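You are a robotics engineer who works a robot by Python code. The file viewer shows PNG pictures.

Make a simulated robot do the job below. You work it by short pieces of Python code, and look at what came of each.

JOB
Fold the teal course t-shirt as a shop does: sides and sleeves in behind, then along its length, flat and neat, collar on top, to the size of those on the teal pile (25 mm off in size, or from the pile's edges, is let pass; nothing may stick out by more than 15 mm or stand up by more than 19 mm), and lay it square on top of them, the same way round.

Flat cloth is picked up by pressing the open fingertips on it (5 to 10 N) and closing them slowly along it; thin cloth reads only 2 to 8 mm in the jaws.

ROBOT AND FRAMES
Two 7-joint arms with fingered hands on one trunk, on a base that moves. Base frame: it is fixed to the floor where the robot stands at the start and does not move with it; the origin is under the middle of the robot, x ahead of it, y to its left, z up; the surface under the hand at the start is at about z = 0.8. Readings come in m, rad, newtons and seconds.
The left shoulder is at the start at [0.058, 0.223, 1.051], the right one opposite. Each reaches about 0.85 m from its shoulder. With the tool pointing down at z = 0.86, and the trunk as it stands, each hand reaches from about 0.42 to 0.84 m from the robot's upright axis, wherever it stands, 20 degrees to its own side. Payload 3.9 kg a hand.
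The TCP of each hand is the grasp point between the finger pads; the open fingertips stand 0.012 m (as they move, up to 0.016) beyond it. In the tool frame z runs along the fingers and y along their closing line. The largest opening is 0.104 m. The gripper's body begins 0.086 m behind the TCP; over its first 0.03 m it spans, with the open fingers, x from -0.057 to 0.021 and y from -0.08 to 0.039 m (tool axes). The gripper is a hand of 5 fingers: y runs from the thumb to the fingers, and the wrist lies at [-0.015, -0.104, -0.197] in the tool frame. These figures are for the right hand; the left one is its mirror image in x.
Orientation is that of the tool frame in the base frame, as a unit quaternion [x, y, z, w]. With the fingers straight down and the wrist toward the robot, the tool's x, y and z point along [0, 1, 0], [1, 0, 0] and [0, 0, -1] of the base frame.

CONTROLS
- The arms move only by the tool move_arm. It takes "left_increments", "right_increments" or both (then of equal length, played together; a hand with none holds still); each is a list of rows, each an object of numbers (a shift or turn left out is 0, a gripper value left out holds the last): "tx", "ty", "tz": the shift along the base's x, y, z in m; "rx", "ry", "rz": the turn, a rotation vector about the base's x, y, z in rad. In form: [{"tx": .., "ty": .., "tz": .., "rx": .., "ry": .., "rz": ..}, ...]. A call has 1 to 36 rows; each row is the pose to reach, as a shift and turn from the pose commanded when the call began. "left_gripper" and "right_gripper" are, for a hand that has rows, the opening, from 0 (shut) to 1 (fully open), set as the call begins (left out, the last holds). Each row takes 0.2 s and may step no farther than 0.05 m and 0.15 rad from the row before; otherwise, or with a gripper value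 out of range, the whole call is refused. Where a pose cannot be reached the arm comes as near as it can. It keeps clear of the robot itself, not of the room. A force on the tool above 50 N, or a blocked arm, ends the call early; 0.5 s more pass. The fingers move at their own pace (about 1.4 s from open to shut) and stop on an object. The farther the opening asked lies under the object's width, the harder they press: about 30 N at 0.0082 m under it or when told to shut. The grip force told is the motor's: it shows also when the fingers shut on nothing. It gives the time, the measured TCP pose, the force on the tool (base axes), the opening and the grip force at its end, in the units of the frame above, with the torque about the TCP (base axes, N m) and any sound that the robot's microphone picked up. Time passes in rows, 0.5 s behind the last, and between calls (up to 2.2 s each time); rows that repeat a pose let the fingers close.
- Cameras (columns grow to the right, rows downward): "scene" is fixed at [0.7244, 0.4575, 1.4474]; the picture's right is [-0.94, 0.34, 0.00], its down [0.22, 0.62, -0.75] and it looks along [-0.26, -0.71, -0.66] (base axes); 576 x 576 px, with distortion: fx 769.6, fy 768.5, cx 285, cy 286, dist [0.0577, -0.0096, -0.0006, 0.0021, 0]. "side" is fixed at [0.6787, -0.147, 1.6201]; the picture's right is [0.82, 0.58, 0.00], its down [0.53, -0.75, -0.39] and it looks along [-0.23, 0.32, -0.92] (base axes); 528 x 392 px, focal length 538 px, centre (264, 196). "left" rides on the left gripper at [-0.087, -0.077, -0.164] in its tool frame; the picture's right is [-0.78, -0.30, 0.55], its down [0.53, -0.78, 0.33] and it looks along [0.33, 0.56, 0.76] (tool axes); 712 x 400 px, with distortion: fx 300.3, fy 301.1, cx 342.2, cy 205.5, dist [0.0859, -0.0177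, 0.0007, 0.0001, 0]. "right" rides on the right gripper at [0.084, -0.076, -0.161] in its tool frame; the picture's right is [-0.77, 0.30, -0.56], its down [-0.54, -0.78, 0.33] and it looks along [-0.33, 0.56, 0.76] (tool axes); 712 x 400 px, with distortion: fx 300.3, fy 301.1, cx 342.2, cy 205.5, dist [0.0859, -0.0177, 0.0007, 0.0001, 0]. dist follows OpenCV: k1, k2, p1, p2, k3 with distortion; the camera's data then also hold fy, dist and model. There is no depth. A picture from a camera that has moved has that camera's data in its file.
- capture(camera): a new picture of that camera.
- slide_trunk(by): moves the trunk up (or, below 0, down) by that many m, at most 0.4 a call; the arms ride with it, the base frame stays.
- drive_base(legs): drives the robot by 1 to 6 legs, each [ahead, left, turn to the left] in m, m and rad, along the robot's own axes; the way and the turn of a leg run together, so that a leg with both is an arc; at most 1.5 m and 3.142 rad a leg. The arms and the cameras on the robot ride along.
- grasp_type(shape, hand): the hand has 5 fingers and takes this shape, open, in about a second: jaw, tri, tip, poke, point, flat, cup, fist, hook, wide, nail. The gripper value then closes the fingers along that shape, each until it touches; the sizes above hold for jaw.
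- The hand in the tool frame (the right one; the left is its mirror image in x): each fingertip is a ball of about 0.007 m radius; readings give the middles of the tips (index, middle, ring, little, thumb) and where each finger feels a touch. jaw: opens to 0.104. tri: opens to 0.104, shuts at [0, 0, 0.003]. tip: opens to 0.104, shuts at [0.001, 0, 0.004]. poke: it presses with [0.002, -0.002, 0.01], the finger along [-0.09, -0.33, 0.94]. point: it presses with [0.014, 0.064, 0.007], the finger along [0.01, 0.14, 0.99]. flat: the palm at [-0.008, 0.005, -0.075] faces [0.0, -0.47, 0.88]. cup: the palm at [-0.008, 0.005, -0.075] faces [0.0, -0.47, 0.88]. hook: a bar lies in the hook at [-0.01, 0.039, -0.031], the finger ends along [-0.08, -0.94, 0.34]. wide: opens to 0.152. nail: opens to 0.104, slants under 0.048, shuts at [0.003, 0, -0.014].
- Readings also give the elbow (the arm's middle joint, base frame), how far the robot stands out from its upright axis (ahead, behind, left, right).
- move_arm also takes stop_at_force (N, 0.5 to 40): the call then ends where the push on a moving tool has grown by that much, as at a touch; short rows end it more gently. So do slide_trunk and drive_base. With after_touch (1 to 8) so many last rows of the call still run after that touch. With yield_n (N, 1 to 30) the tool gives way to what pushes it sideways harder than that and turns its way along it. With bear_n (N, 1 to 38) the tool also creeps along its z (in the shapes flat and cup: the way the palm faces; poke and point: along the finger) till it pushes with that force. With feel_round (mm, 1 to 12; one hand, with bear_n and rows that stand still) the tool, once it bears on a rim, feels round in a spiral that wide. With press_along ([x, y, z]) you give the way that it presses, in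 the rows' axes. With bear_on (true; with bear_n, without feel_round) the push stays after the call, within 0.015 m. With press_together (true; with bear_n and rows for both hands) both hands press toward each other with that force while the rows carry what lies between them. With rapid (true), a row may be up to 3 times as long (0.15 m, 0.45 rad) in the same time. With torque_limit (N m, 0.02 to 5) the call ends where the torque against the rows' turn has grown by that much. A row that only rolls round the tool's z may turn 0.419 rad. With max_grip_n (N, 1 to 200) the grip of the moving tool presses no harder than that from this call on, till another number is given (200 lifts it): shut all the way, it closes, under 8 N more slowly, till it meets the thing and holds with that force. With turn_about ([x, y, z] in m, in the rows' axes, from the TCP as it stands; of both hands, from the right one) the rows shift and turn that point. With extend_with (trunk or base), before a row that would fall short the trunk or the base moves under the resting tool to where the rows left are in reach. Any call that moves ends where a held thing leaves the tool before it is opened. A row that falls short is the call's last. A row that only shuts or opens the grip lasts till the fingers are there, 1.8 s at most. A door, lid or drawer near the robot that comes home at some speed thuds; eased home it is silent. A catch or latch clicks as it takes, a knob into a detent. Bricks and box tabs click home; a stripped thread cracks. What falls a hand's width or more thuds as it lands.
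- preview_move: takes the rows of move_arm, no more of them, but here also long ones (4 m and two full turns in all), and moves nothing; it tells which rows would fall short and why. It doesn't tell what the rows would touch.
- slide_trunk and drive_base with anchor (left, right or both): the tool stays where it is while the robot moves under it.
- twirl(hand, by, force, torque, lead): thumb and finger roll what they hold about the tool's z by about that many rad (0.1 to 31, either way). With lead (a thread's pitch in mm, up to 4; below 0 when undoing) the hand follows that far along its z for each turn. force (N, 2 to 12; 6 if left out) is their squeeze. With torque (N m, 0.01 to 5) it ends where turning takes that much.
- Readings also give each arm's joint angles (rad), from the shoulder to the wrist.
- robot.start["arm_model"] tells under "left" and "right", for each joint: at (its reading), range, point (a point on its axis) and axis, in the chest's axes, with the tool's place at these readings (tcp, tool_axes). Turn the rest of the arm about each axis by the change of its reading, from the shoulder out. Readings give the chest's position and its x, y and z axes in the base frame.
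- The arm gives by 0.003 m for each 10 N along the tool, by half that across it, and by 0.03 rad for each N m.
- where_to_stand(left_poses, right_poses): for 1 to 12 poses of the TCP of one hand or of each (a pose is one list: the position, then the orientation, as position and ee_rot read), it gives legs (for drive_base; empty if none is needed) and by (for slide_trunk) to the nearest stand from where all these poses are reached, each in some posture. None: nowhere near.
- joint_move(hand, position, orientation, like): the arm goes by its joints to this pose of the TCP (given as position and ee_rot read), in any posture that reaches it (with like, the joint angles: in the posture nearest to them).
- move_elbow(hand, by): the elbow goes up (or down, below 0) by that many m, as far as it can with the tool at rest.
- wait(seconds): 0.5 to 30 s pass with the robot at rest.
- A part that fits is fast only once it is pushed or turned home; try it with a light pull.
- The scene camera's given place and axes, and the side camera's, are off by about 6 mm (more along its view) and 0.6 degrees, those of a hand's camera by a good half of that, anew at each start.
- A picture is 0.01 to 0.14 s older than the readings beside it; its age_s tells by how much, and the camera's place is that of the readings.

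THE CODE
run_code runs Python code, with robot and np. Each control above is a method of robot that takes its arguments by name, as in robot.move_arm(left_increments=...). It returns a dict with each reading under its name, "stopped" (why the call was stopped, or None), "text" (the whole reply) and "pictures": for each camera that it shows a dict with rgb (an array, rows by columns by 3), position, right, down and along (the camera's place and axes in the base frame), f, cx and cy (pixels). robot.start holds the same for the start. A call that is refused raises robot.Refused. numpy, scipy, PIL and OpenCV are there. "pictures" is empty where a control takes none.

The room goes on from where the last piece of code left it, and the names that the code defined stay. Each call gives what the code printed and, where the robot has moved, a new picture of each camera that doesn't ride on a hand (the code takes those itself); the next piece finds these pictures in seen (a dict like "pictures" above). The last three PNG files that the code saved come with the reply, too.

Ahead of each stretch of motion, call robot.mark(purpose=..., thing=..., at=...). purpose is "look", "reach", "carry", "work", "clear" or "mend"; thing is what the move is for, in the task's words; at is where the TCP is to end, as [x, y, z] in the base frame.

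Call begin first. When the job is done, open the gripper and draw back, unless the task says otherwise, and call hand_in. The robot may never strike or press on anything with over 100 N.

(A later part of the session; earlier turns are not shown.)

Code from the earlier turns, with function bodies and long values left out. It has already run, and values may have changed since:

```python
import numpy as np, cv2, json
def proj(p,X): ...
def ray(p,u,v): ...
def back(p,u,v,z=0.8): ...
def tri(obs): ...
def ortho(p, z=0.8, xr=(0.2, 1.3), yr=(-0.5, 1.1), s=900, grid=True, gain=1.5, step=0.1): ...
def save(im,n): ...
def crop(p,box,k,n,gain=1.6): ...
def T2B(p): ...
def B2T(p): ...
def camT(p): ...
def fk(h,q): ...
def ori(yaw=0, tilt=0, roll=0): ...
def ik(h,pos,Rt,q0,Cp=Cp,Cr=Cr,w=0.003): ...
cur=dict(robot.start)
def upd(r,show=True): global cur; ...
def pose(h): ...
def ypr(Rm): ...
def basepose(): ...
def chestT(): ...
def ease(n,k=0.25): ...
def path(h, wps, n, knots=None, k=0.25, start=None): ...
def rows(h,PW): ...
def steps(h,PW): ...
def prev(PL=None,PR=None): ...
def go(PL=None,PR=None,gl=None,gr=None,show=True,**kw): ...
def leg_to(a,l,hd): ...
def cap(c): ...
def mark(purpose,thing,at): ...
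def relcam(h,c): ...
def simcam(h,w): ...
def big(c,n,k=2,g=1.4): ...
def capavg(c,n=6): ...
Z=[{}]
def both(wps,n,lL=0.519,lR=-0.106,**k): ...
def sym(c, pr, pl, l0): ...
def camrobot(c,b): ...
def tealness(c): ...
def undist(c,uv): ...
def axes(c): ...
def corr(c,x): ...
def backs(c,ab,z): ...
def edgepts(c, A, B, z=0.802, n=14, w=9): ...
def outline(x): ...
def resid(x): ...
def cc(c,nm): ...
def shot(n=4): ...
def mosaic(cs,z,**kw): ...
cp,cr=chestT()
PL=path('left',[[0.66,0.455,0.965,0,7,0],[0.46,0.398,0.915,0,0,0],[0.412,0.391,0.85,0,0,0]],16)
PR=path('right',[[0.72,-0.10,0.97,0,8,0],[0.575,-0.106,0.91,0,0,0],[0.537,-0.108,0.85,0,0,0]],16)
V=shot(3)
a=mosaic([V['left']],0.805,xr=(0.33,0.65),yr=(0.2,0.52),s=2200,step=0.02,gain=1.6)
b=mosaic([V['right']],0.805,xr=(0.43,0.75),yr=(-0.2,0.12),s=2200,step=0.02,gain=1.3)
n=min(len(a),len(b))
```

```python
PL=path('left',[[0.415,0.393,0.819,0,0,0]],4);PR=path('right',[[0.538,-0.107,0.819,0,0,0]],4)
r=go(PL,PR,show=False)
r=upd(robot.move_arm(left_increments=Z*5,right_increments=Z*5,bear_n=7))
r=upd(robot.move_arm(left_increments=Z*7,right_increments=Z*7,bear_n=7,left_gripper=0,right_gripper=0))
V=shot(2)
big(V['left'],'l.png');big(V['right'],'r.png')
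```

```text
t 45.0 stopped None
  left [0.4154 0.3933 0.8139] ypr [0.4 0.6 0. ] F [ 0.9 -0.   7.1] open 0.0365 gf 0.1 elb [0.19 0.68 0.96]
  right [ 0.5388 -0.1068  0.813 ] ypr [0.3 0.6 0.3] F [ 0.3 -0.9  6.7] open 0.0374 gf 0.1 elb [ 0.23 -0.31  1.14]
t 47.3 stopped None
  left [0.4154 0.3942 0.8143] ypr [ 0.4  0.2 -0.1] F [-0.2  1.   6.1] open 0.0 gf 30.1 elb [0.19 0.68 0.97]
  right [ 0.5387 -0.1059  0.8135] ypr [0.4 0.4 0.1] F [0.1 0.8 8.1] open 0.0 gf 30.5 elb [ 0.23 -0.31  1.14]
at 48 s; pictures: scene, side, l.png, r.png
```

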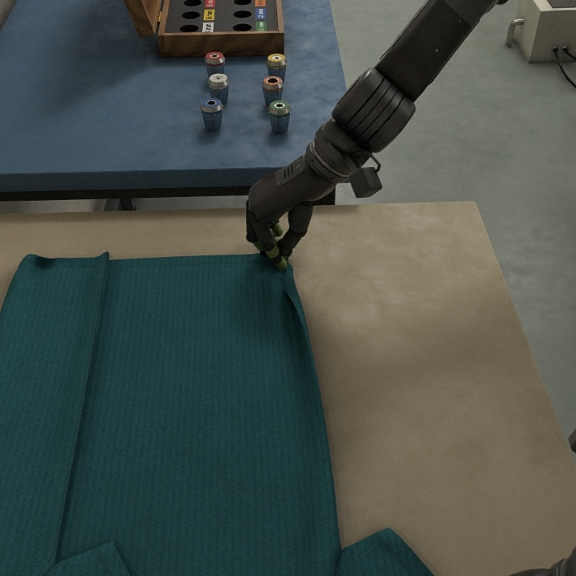

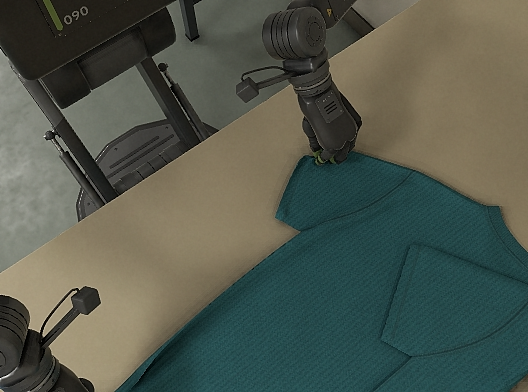

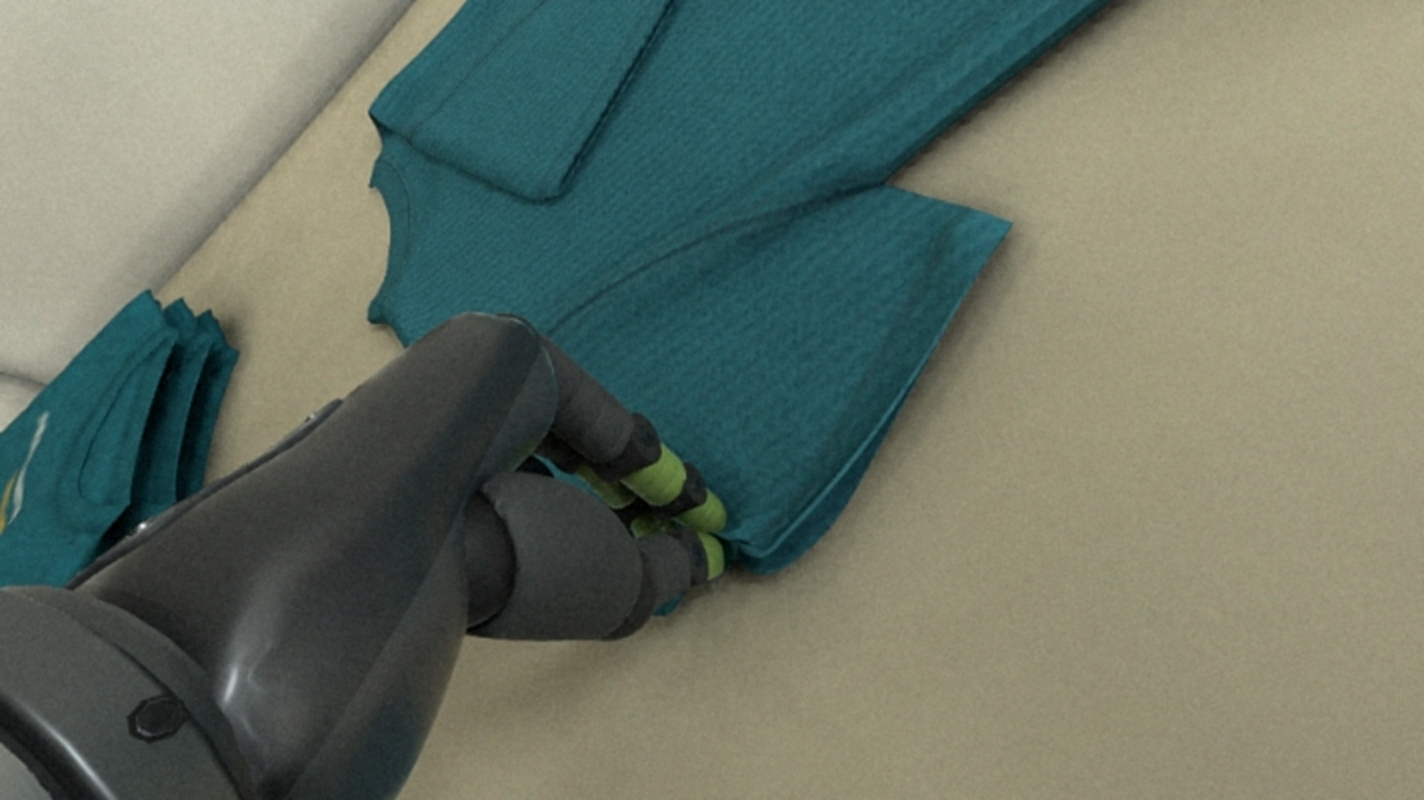

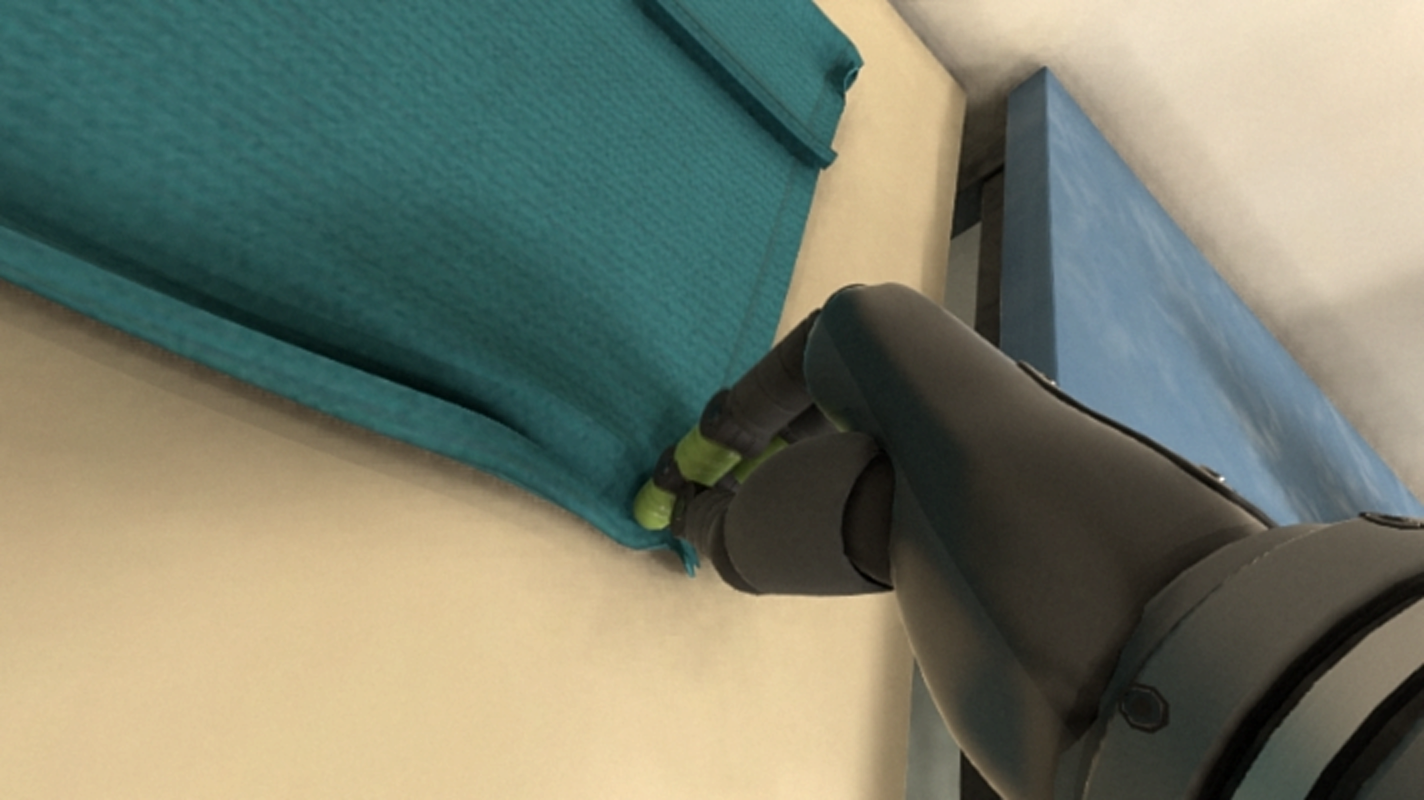

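```python
print(cur['text'])
crop(V['right'],(280,200,420,310),8,'c1.png',1.8)
kw=dict(xr=(0.3,1.0),yr=(-0.2,0.65),s=1500,step=0.05,gain=1.9)
save(mosaic([V['scene'],V['side'],V['left']],0.805,**kw),'o1.png')
crop(V['scene'],(220,200,340,320),7,'c2.png',2.8)
```

```text
time_s: 47.3
left_position: [0.5143, 0.2519, 0.8143]
left_ee_rot: [0.804, 0.595, 0.0, 0.002]
left_wrist_force: [0.1, 1.0, 6.1]
left_mean force: [0.28, -0.13, 6.97]
left_torque: [0.02, 0.03, 0.01]
left_opening: 0.0
left_grasp_force: 30.1
left_shape: jaw
left_fingertips: [[-0.0056, 0.0052, 0.0055], [0.0101, 0.0019, 0.0044], [0.0262, 0.0, 0.0005], [0.043, 0.0018, -0.0114], [0.0003, -0.0061, 0.0048]]
left_joint angles: [0.543, 0.92, -0.963, 2.41, 0.318, -1.522, 1.185]
left_elbow: [0.39, 0.595, 0.966]
right_position: [0.4824, -0.2622, 0.8135]
right_ee_rot: [0.804, 0.595, 0.003, 0.002]
right_wrist_force: [0.3, 0.7, 8.1]
right_mean force: [1.58, -0.23, 7.55]
right_torque: [-0.02, 0.02, 0.01]
right_opening: 0.0
right_grasp_force: 30.5
right_shape: jaw
right_fingertips: [[0.0059, 0.0037, 0.0046], [-0.0101, 0.0051, 0.0039], [-0.028, -0.0003, 0.0009], [-0.0414, 0.0011, -0.0117], [0.0008, -0.0077, 0.0038]]
right_joint angles: [1.634, 1.178, -2.039, 1.95, -2.426, 0.775, -1.929]
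right_elbow: [0.129, -0.363, 1.139]
left joints allow a turn about the tool's z of: [4.538, -0.524]
right joints allow a turn about the tool's z of: [5.585, -0.349]
trunk travel left (down, up): [-0.265, 0.126]
robot x, y, heading: [0.1204, 0.1838, -0.298]
stands out: [0.52, 0.39, 0.55, 0.59]
chest position: [0.1076, 0.1865, 1.1498]
chest axes: [[0.954, -0.2939, -0.0584], [0.2944, 0.9557, -0.0001], [0.0558, -0.0171, 0.9983]]
at 48 s; pictures: c1.png, o1.png, c2.png
```

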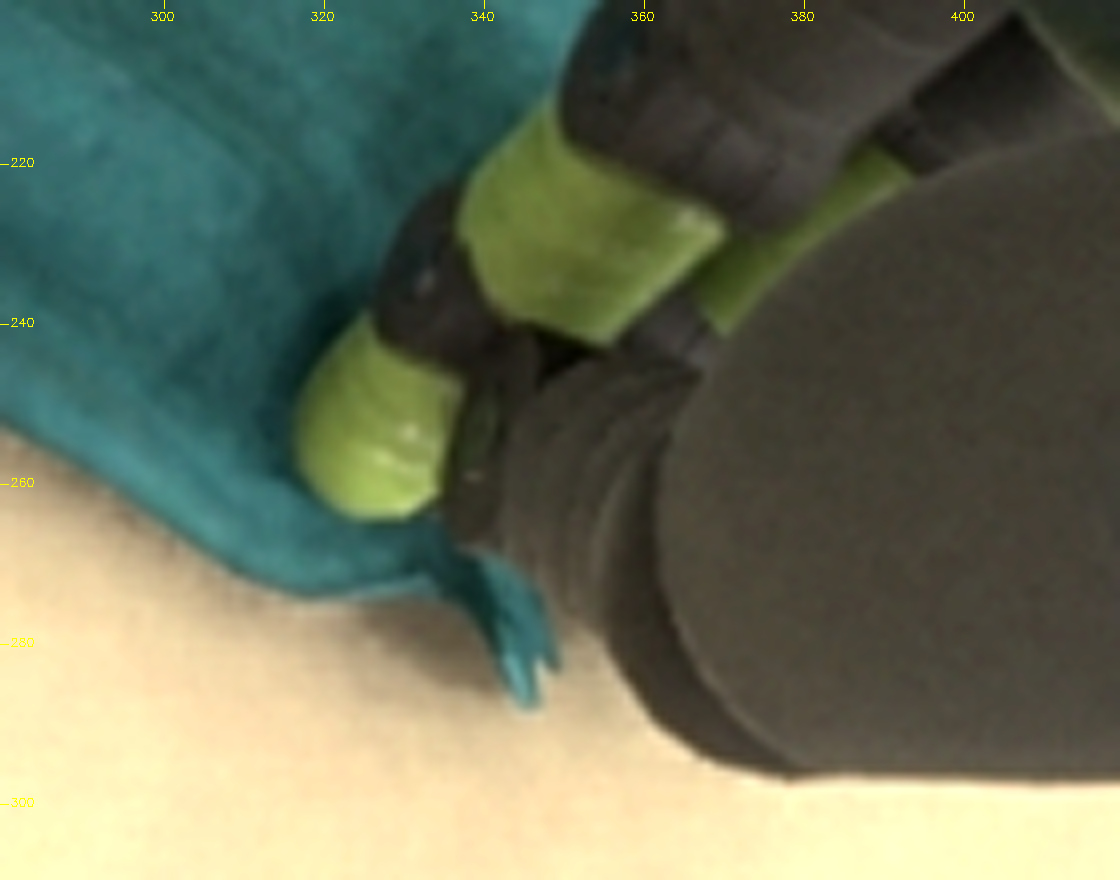

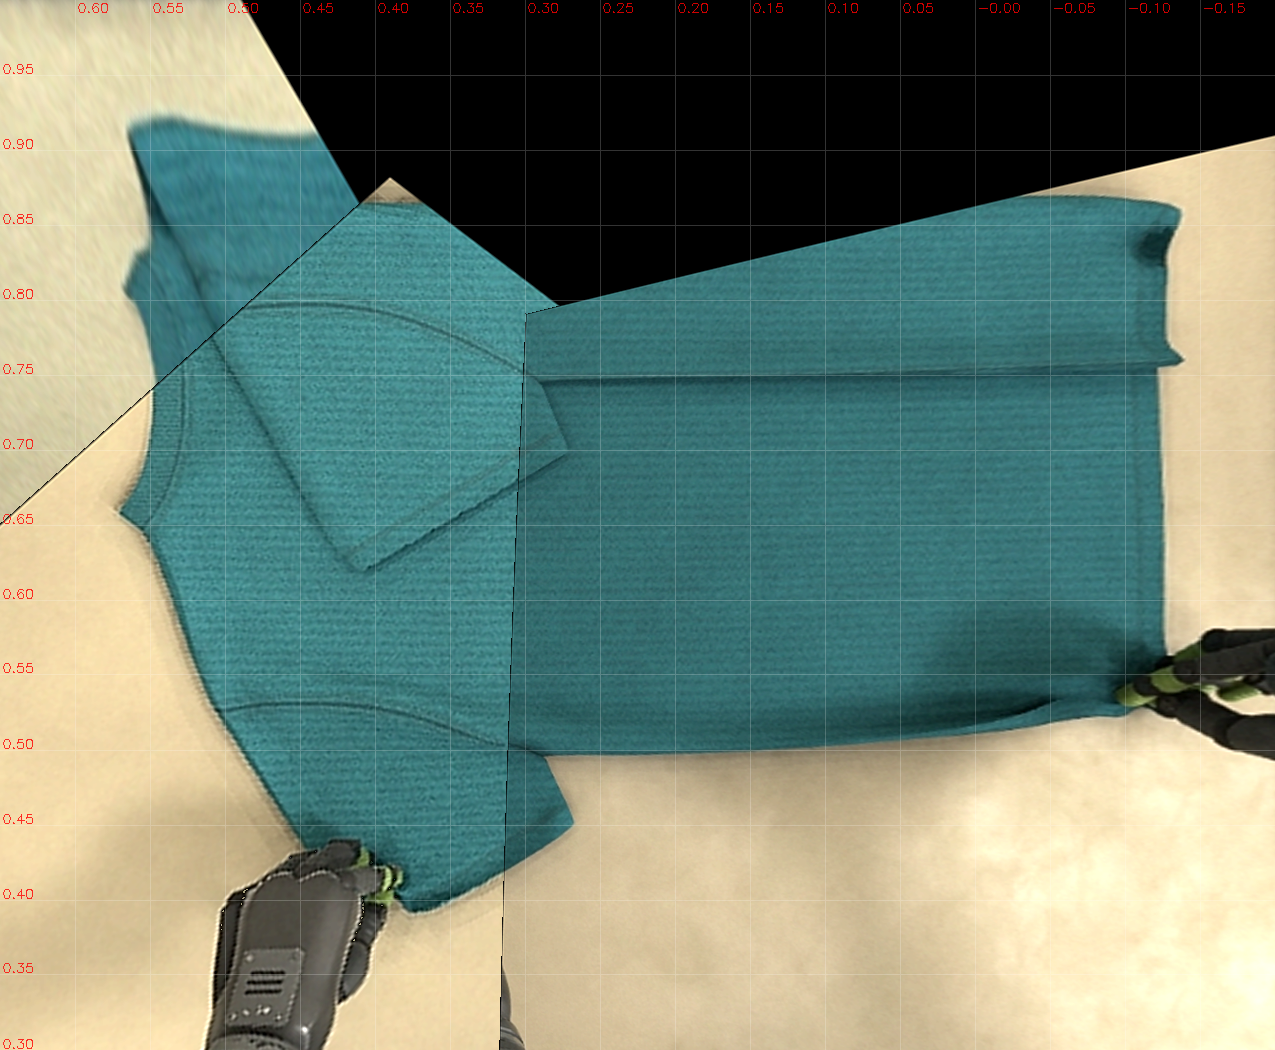

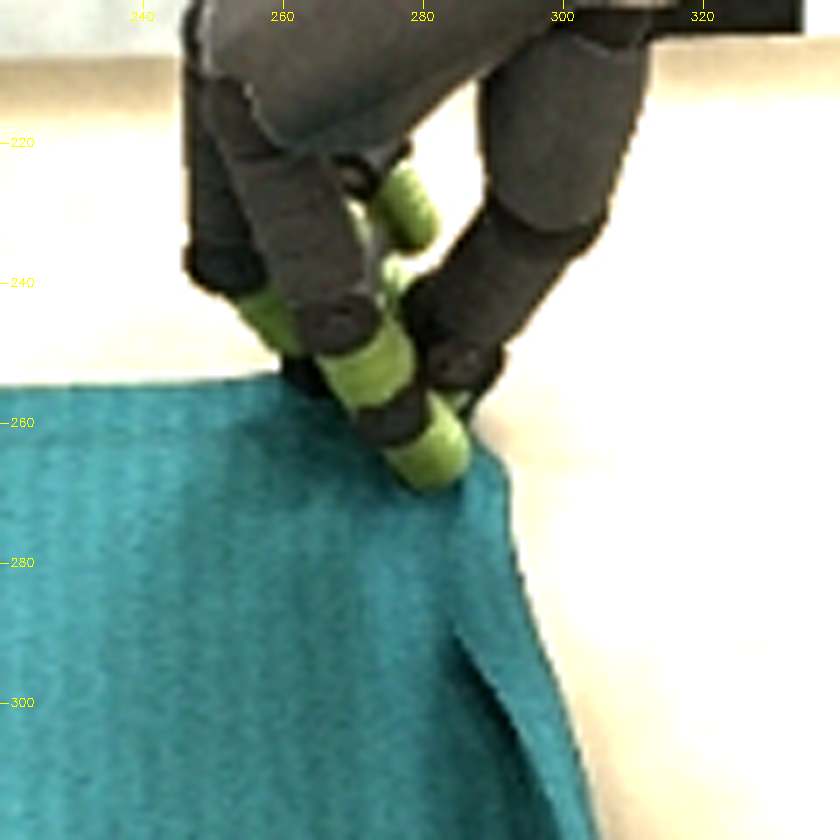

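```python
mark('work','near side and sleeve of the t-shirt (fold in)',[0.782,0.40,0.83])
PL=path('left',[[0.435,0.395,0.85,0,0,0],[0.50,0.398,0.925,0,0,0]],8);PR=path('right',[[0.543,-0.106,0.828,0,0,0],[0.562,-0.106,0.852,0,0,0]],8)
r=go(PL,PR)
V=shot(2)
big(V['left'],'l.png');big(V['right'],'r.png')
```

```text
t 50.9 stopped None
  left [0.4997 0.3968 0.9215] ypr [-0.1 -0.2 -0. ] F [ 0.   0.  -0.3] open 0.0 gf 30.5 elb [0.27 0.66 1.  ]
  right [ 0.5613 -0.1071  0.8471] ypr [-0.2 -0.4 -0.1] F [0.3 0.2 0.4] open 0.0 gf 30.2 elb [ 0.24 -0.3   1.15]
at 51 s; pictures: scene, side, l.png, r.png
```

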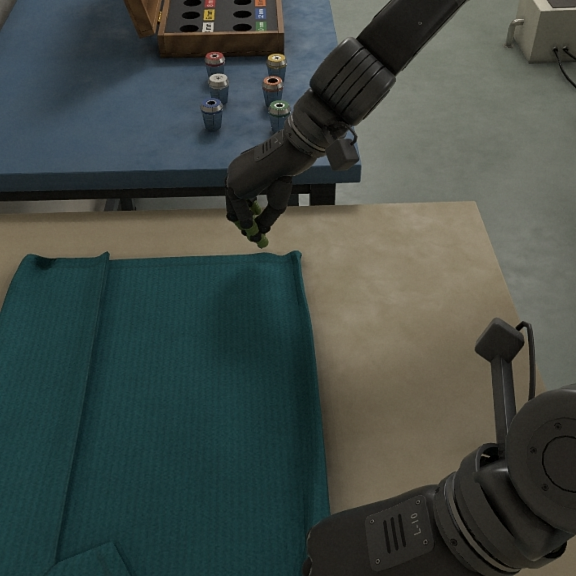

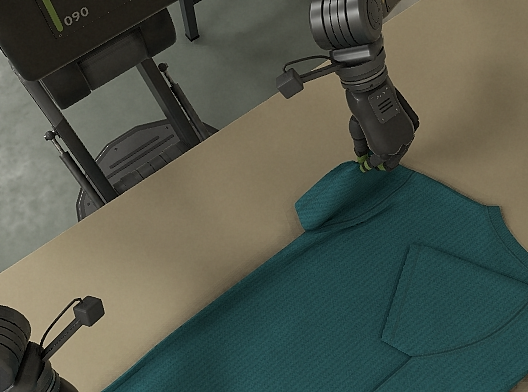

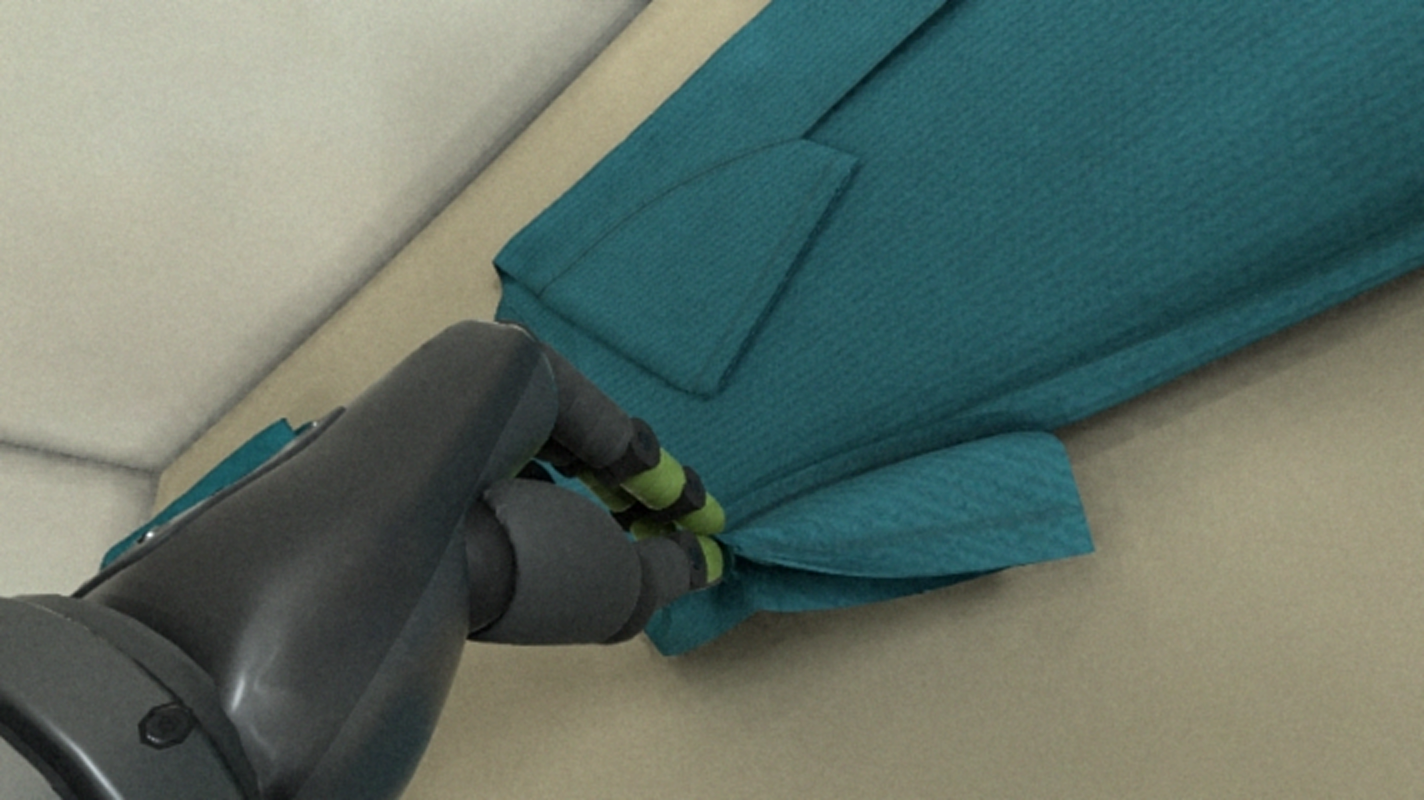

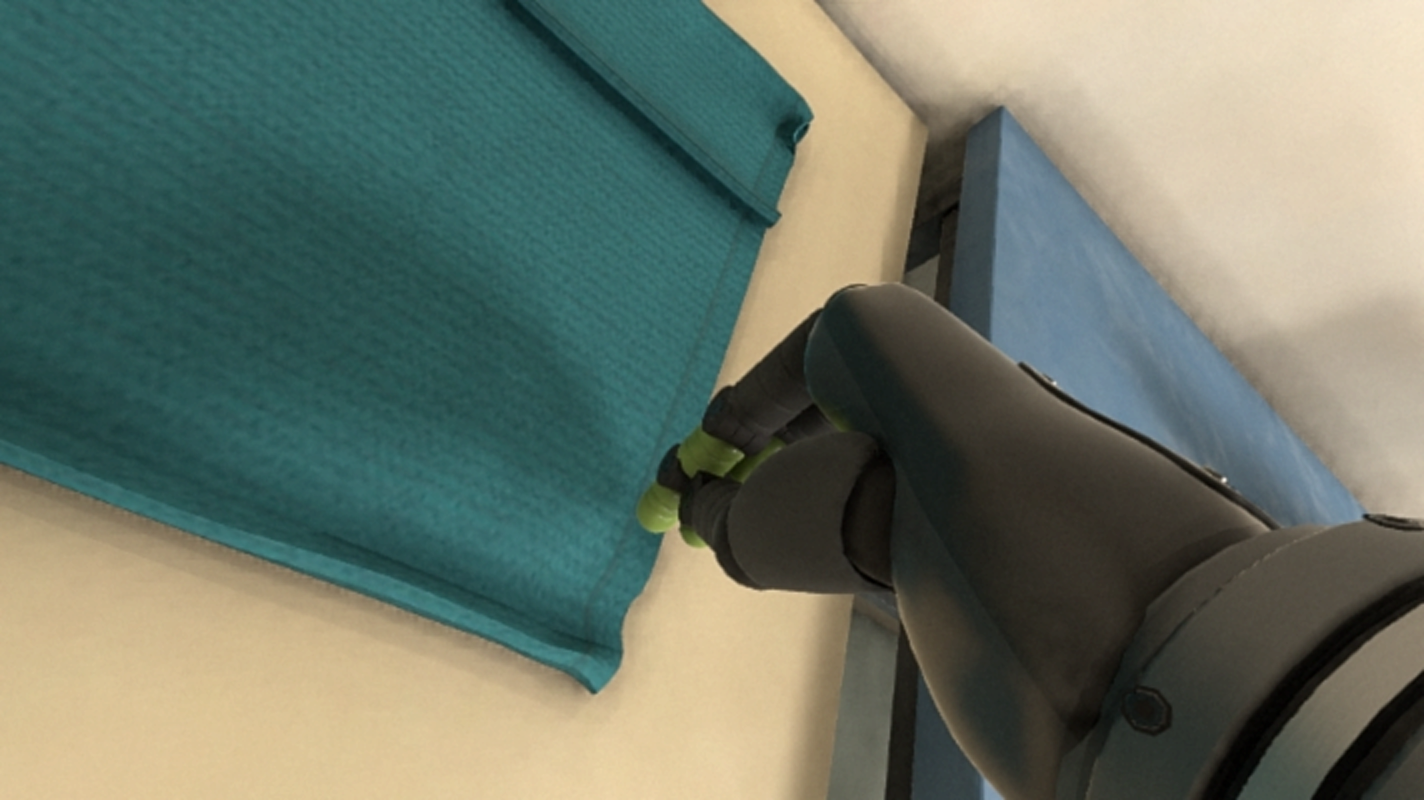

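```python
V=shot(4)
a=mosaic([V['scene']],0.805,xr=(0.45,0.65),yr=(-0.16,0.04),s=3500,step=0.02,gain=2.2)
b=mosaic([V['right']],0.805,xr=(0.45,0.65),yr=(-0.16,0.04),s=3500,step=0.02,gain=1.5)
save(np.hstack([a,b]),'o1.png')
crop(V['right'],(200,240,360,360),7,'c1.png',1.8)
print(tri([(V['right'],297.5,346.5),(V['scene'],301.5,253)]))
```

```text
(array([ 0.50974693, -0.12050624,  0.80897662]), [array([-0.5,  0.6]), array([-0.3, -0.1])])
at 51 s; pictures: o1.png, c1.png
```

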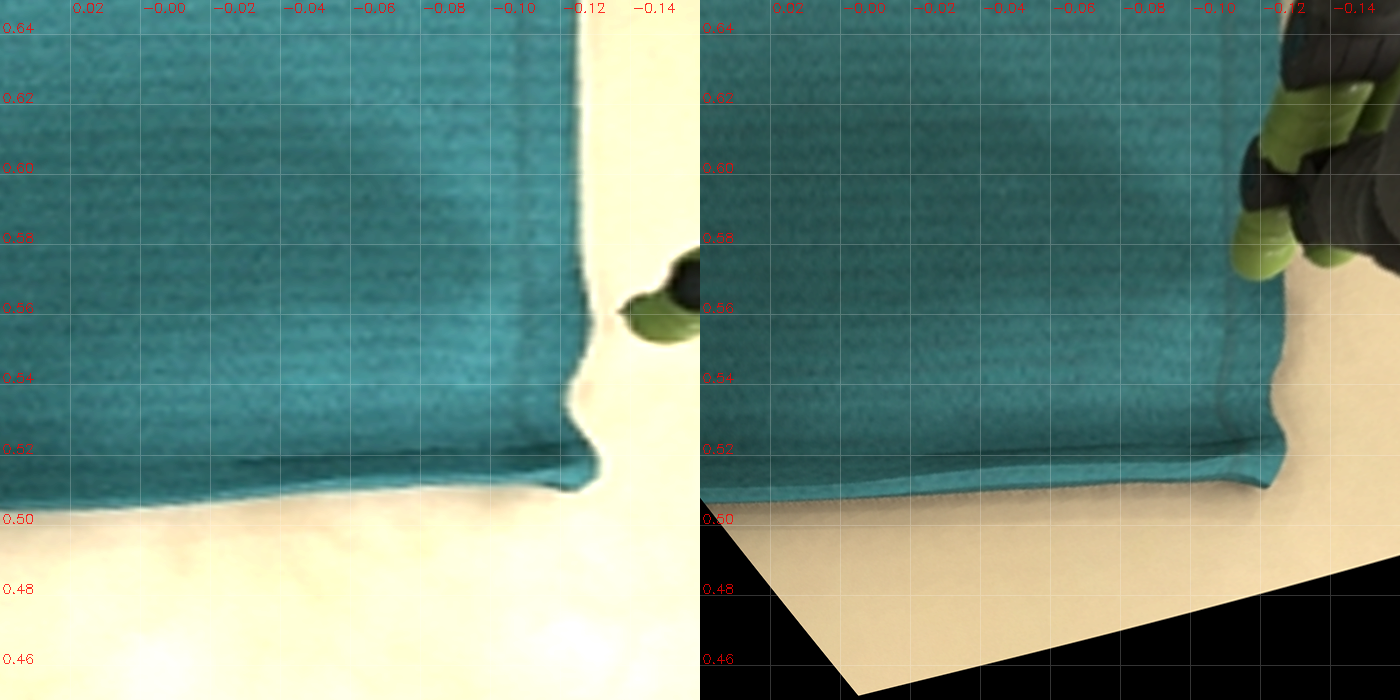

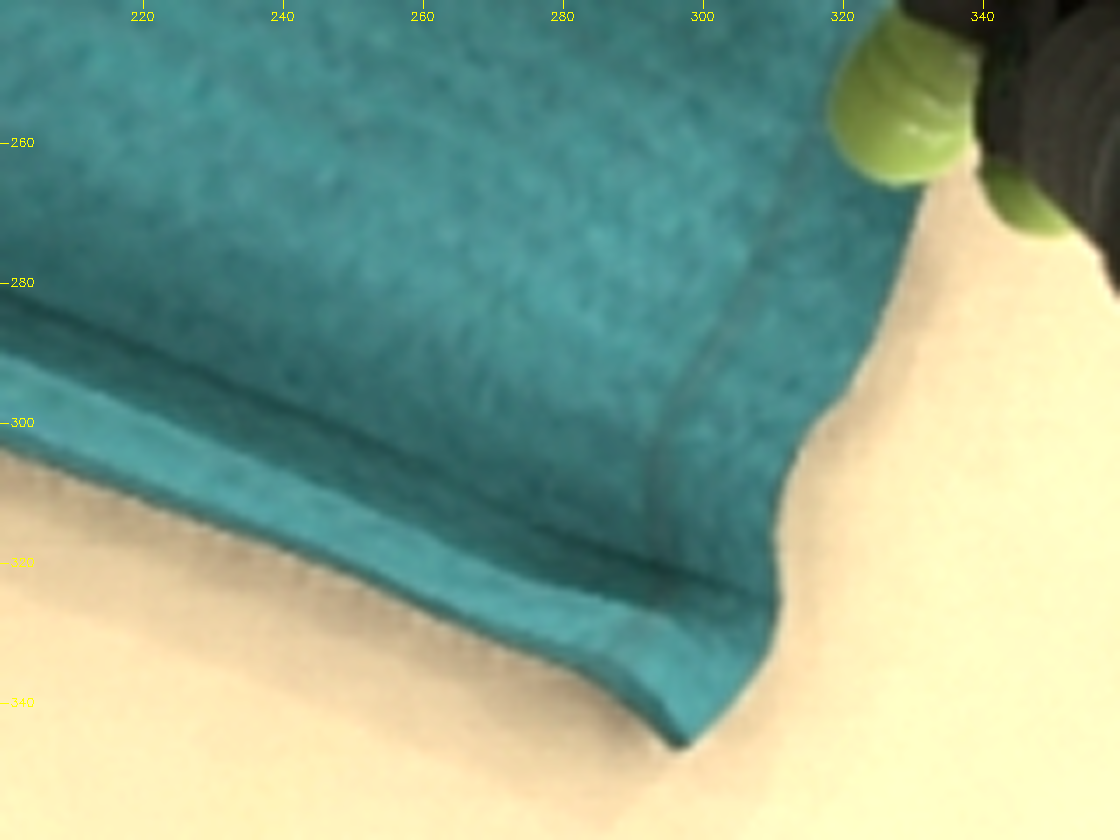

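```python
mark('mend','hem corner of the t-shirt (pinch again)',[0.543,-0.101,0.814])
PR=path('right',[[0.545,-0.102,0.84,0,2,0],[0.543,-0.101,0.819,0,2,0]],6,knots=[0,.55,1])
r=go(None,PR,None,0.33,show=False)
r=upd(robot.move_arm(right_increments=Z*5,bear_n=8))
Ra=cap('right')
r=upd(robot.move_arm(right_increments=Z*7,bear_n=8,right_gripper=0))
print(cur['right_fingertips'])
Rb=cap('right')
crop(Ra,(220,180,420,340),5,'c1.png',1.8);crop(Rb,(220,180,420,340),5,'c2.png',1.8)
```

```text
t 54.0 stopped None
  left [0.4987 0.3976 0.9218] ypr [-0.1 -0.2 -0. ] F [-0.2  0.2 -0.2] open 0.0 gf 29.8 elb [0.27 0.66 1.  ]
  right [ 0.5439 -0.1006  0.8137] ypr [-0.2  2.   0.2] F [-0.3 -0.3  7.9] open 0.0346 gf 0.0 elb [ 0.23 -0.31  1.14]
t 55.9 stopped None
  left [0.4987 0.3978 0.922 ] ypr [-0.1 -0.2 -0. ] F [ 0.   0.  -0.2] open 0.0 gf 30.1 elb [0.27 0.66 1.  ]
  right [ 0.5437 -0.1     0.8142] ypr [-0.1  2.2  0.3] F [0.1 0.7 6.1] open 0.0 gf 30.3 elb [ 0.23 -0.31  1.14]
[[0.0057, 0.0037, 0.0039], [-0.0103, 0.0031, 0.0035], [-0.0287, -0.0004, 0.0004], [-0.0421, 0.0011, -0.0108], [-0.0005, -0.0092, 0.0034]]
at 56 s; pictures: scene, side, c1.png, c2.png
```

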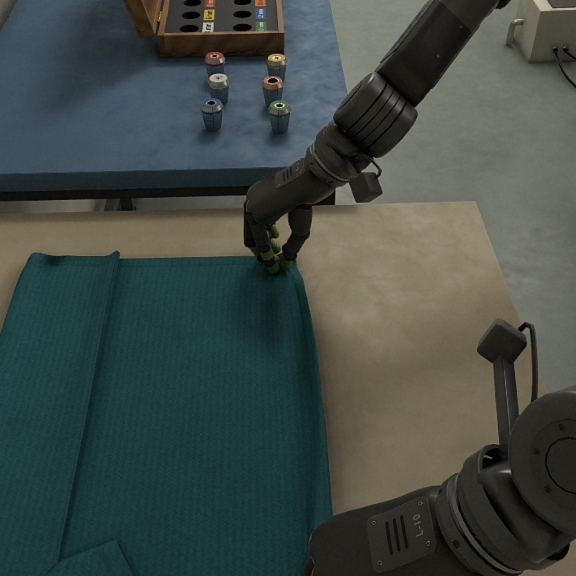

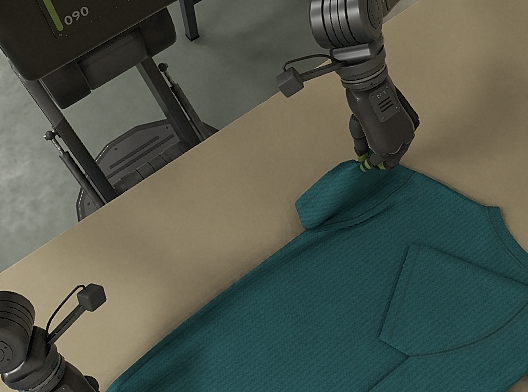

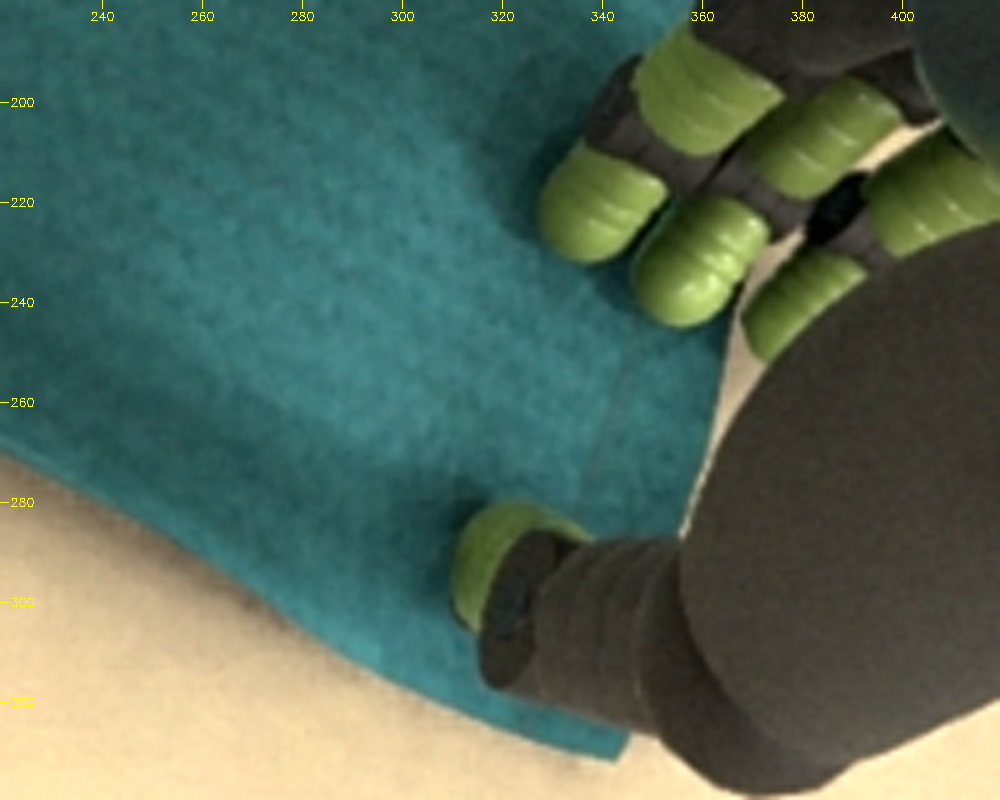

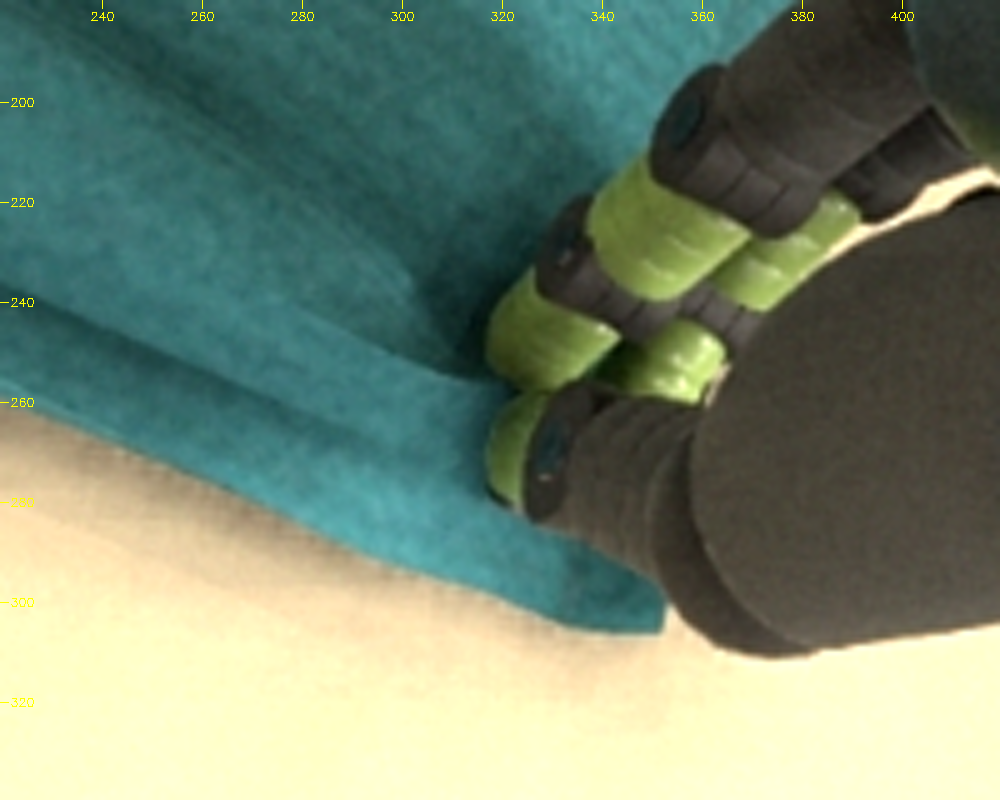

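```python
mark('work','near side and sleeve of the t-shirt (fold in)',[0.63,-0.10,0.83])
PR=path('right',[[0.545,-0.1,0.826,0,2,0],[0.556,-0.1,0.845,0,2,0]],4)
r=go(None,PR)
V=shot(3)
big(V['right'],'r.png')
save(mosaic([V['scene'],V['side']],0.808,**kw),'o1.png')
```

```text
t 58.3 stopped None
  left [0.4994 0.3973 0.9217] ypr [-0.1 -0.2 -0. ] F [ 0.  -0.1 -0.2] open 0.0 gf 30.3 elb [0.27 0.66 1.  ]
  right [ 0.5551 -0.1007  0.8416] ypr [-0.1  2.1 -0.3] F [0.2 0.7 0.4] open 0.0 gf 29.8 elb [ 0.23 -0.31  1.14]
at 58 s; pictures: scene, side, r.png, o1.png
```

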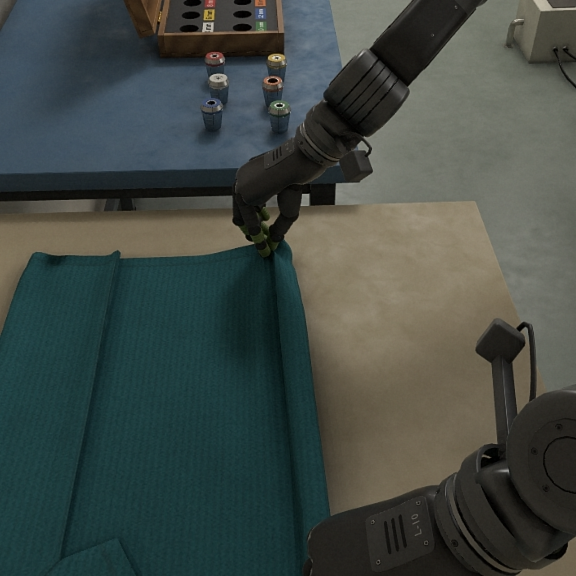

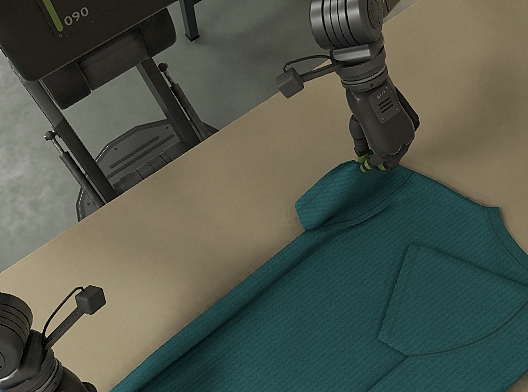

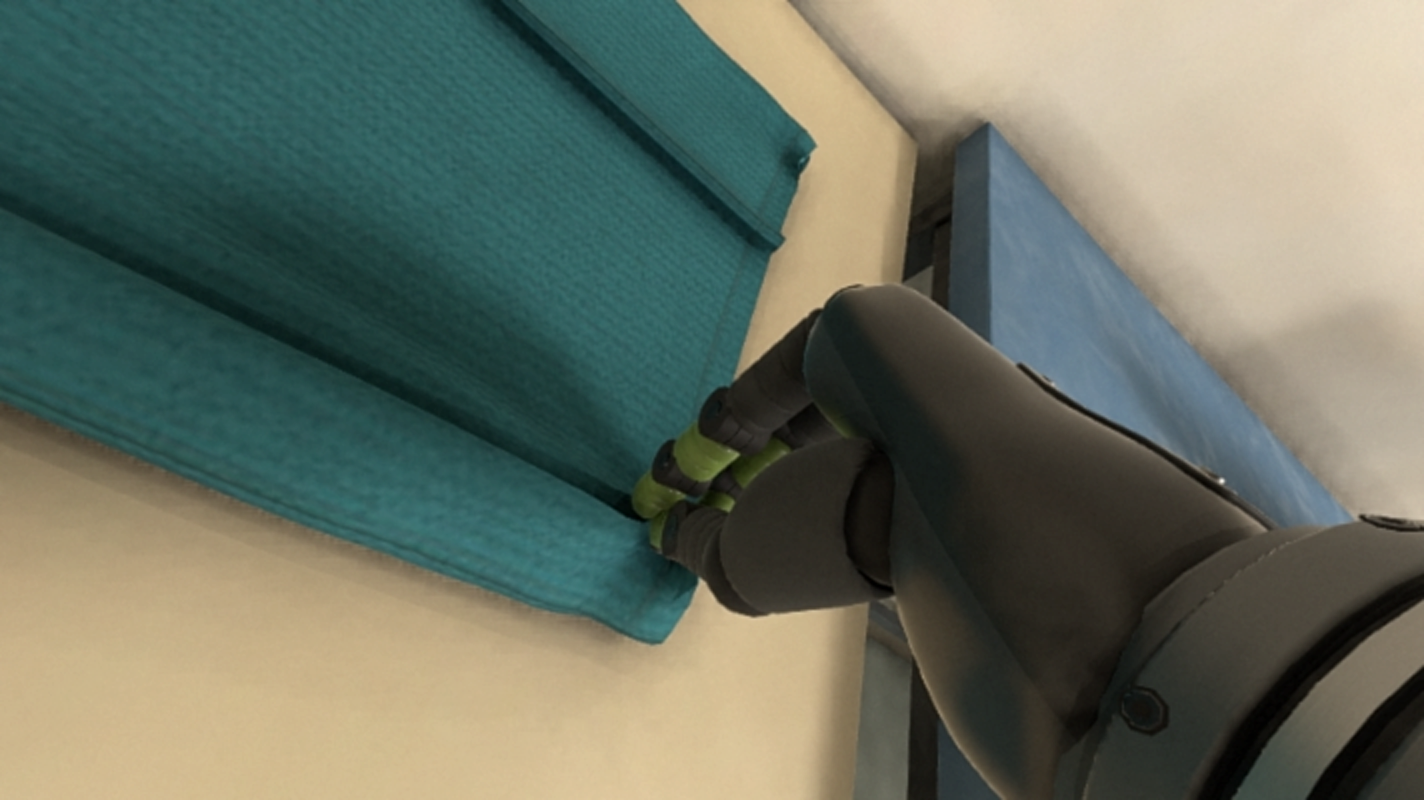

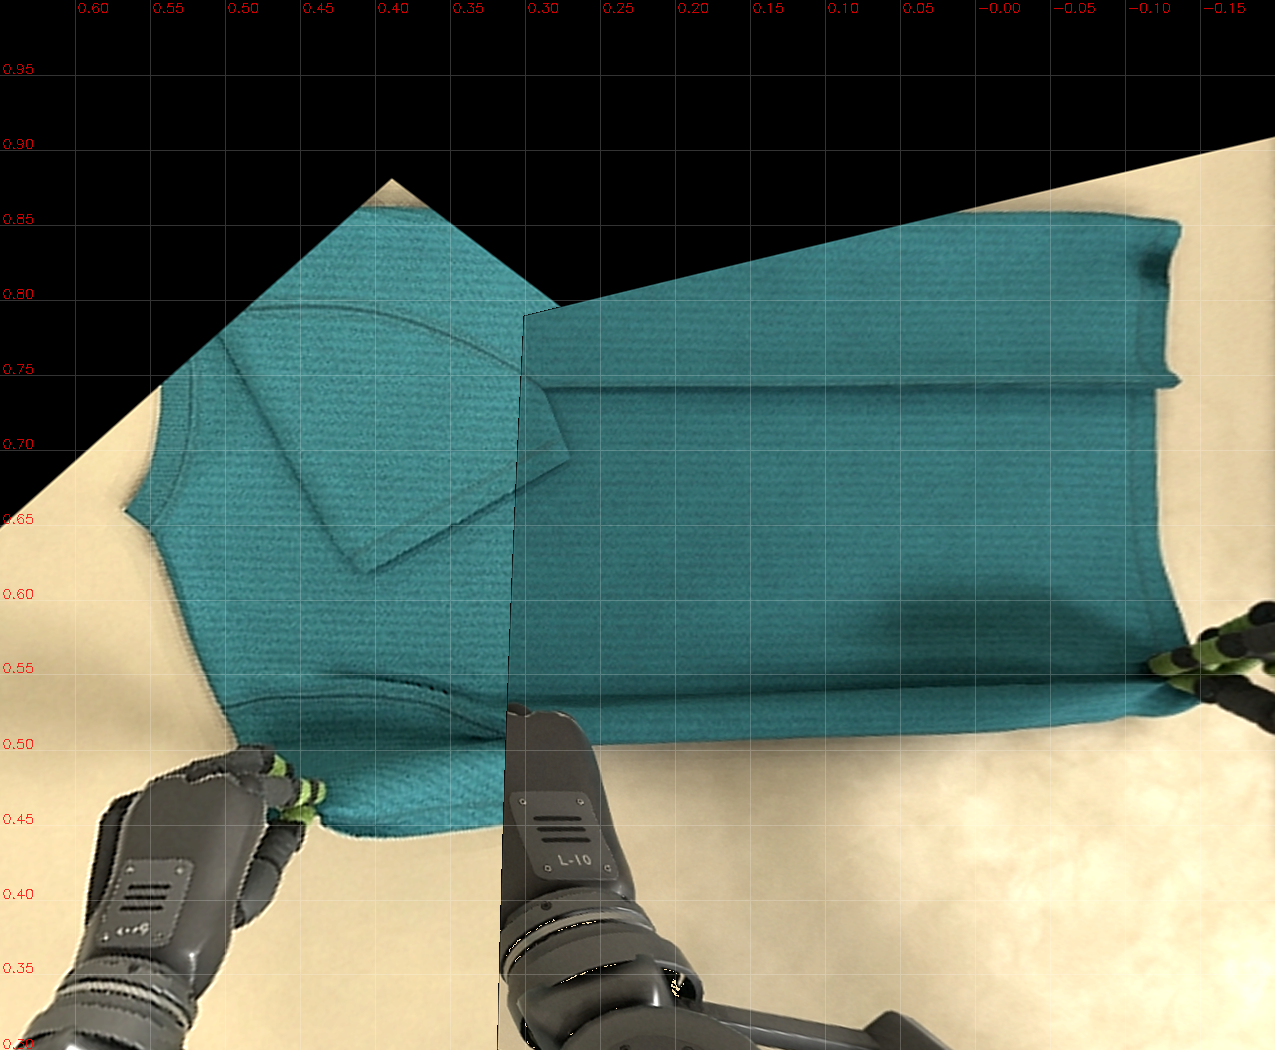

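```python
mark('mend','hem corner of the t-shirt (take it at its edge)',[0.52,-0.101,0.814])
PR=path('right',[[0.547,-0.1,0.826,0,2,0],[0.544,-0.1,0.8145,0,2,0]],4)
r=go(None,PR)
PR=np.array([[0.544,-0.1,0.8145,0,2,0]]*3+[[0.543,-0.1,0.82,0,2,0],[0.538,-0.1,0.832,0,2,0],[0.528,-0.1,0.84,0,2,0]])
r=go(None,PR,None,0.33)
V=shot(4)
a=mosaic([V['scene']],0.805,xr=(0.43,0.63),yr=(-0.16,0.04),s=3500,step=0.02,gain=2.2)
b=mosaic([V['right']],0.805,xr=(0.43,0.63),yr=(-0.16,0.04),s=3500,step=0.02,gain=1.5)
save(np.hstack([a,b]),'o1.png');big(V['right'],'r.png')
```

```text
t 59.4 stopped None
  left [0.4993 0.3973 0.9218] ypr [-0.1 -0.2 -0. ] F [ 0.1 -0.1  0. ] open 0.0 gf 29.6 elb [0.27 0.66 1.  ]
  right [ 0.5445 -0.1     0.8145] ypr [ 0.2  1.7 -0.1] F [0.3 0.3 1.6] open 0.0 gf 30.1 elb [ 0.23 -0.31  1.13]
t 61.3 stopped None
  left [0.4992 0.3973 0.9217] ypr [-0.1 -0.2 -0. ] F [-0.   0.1 -0.1] open 0.0 gf 30.0 elb [0.27 0.66 1.  ]
  right [ 0.5271 -0.1004  0.8399] ypr [ 0.2  2.2 -0.2] F [-0.1 -0.   0.3] open 0.0358 gf 0.2 elb [ 0.21 -0.32  1.14]
at 61 s; pictures: scene, side, o1.png, r.png
```

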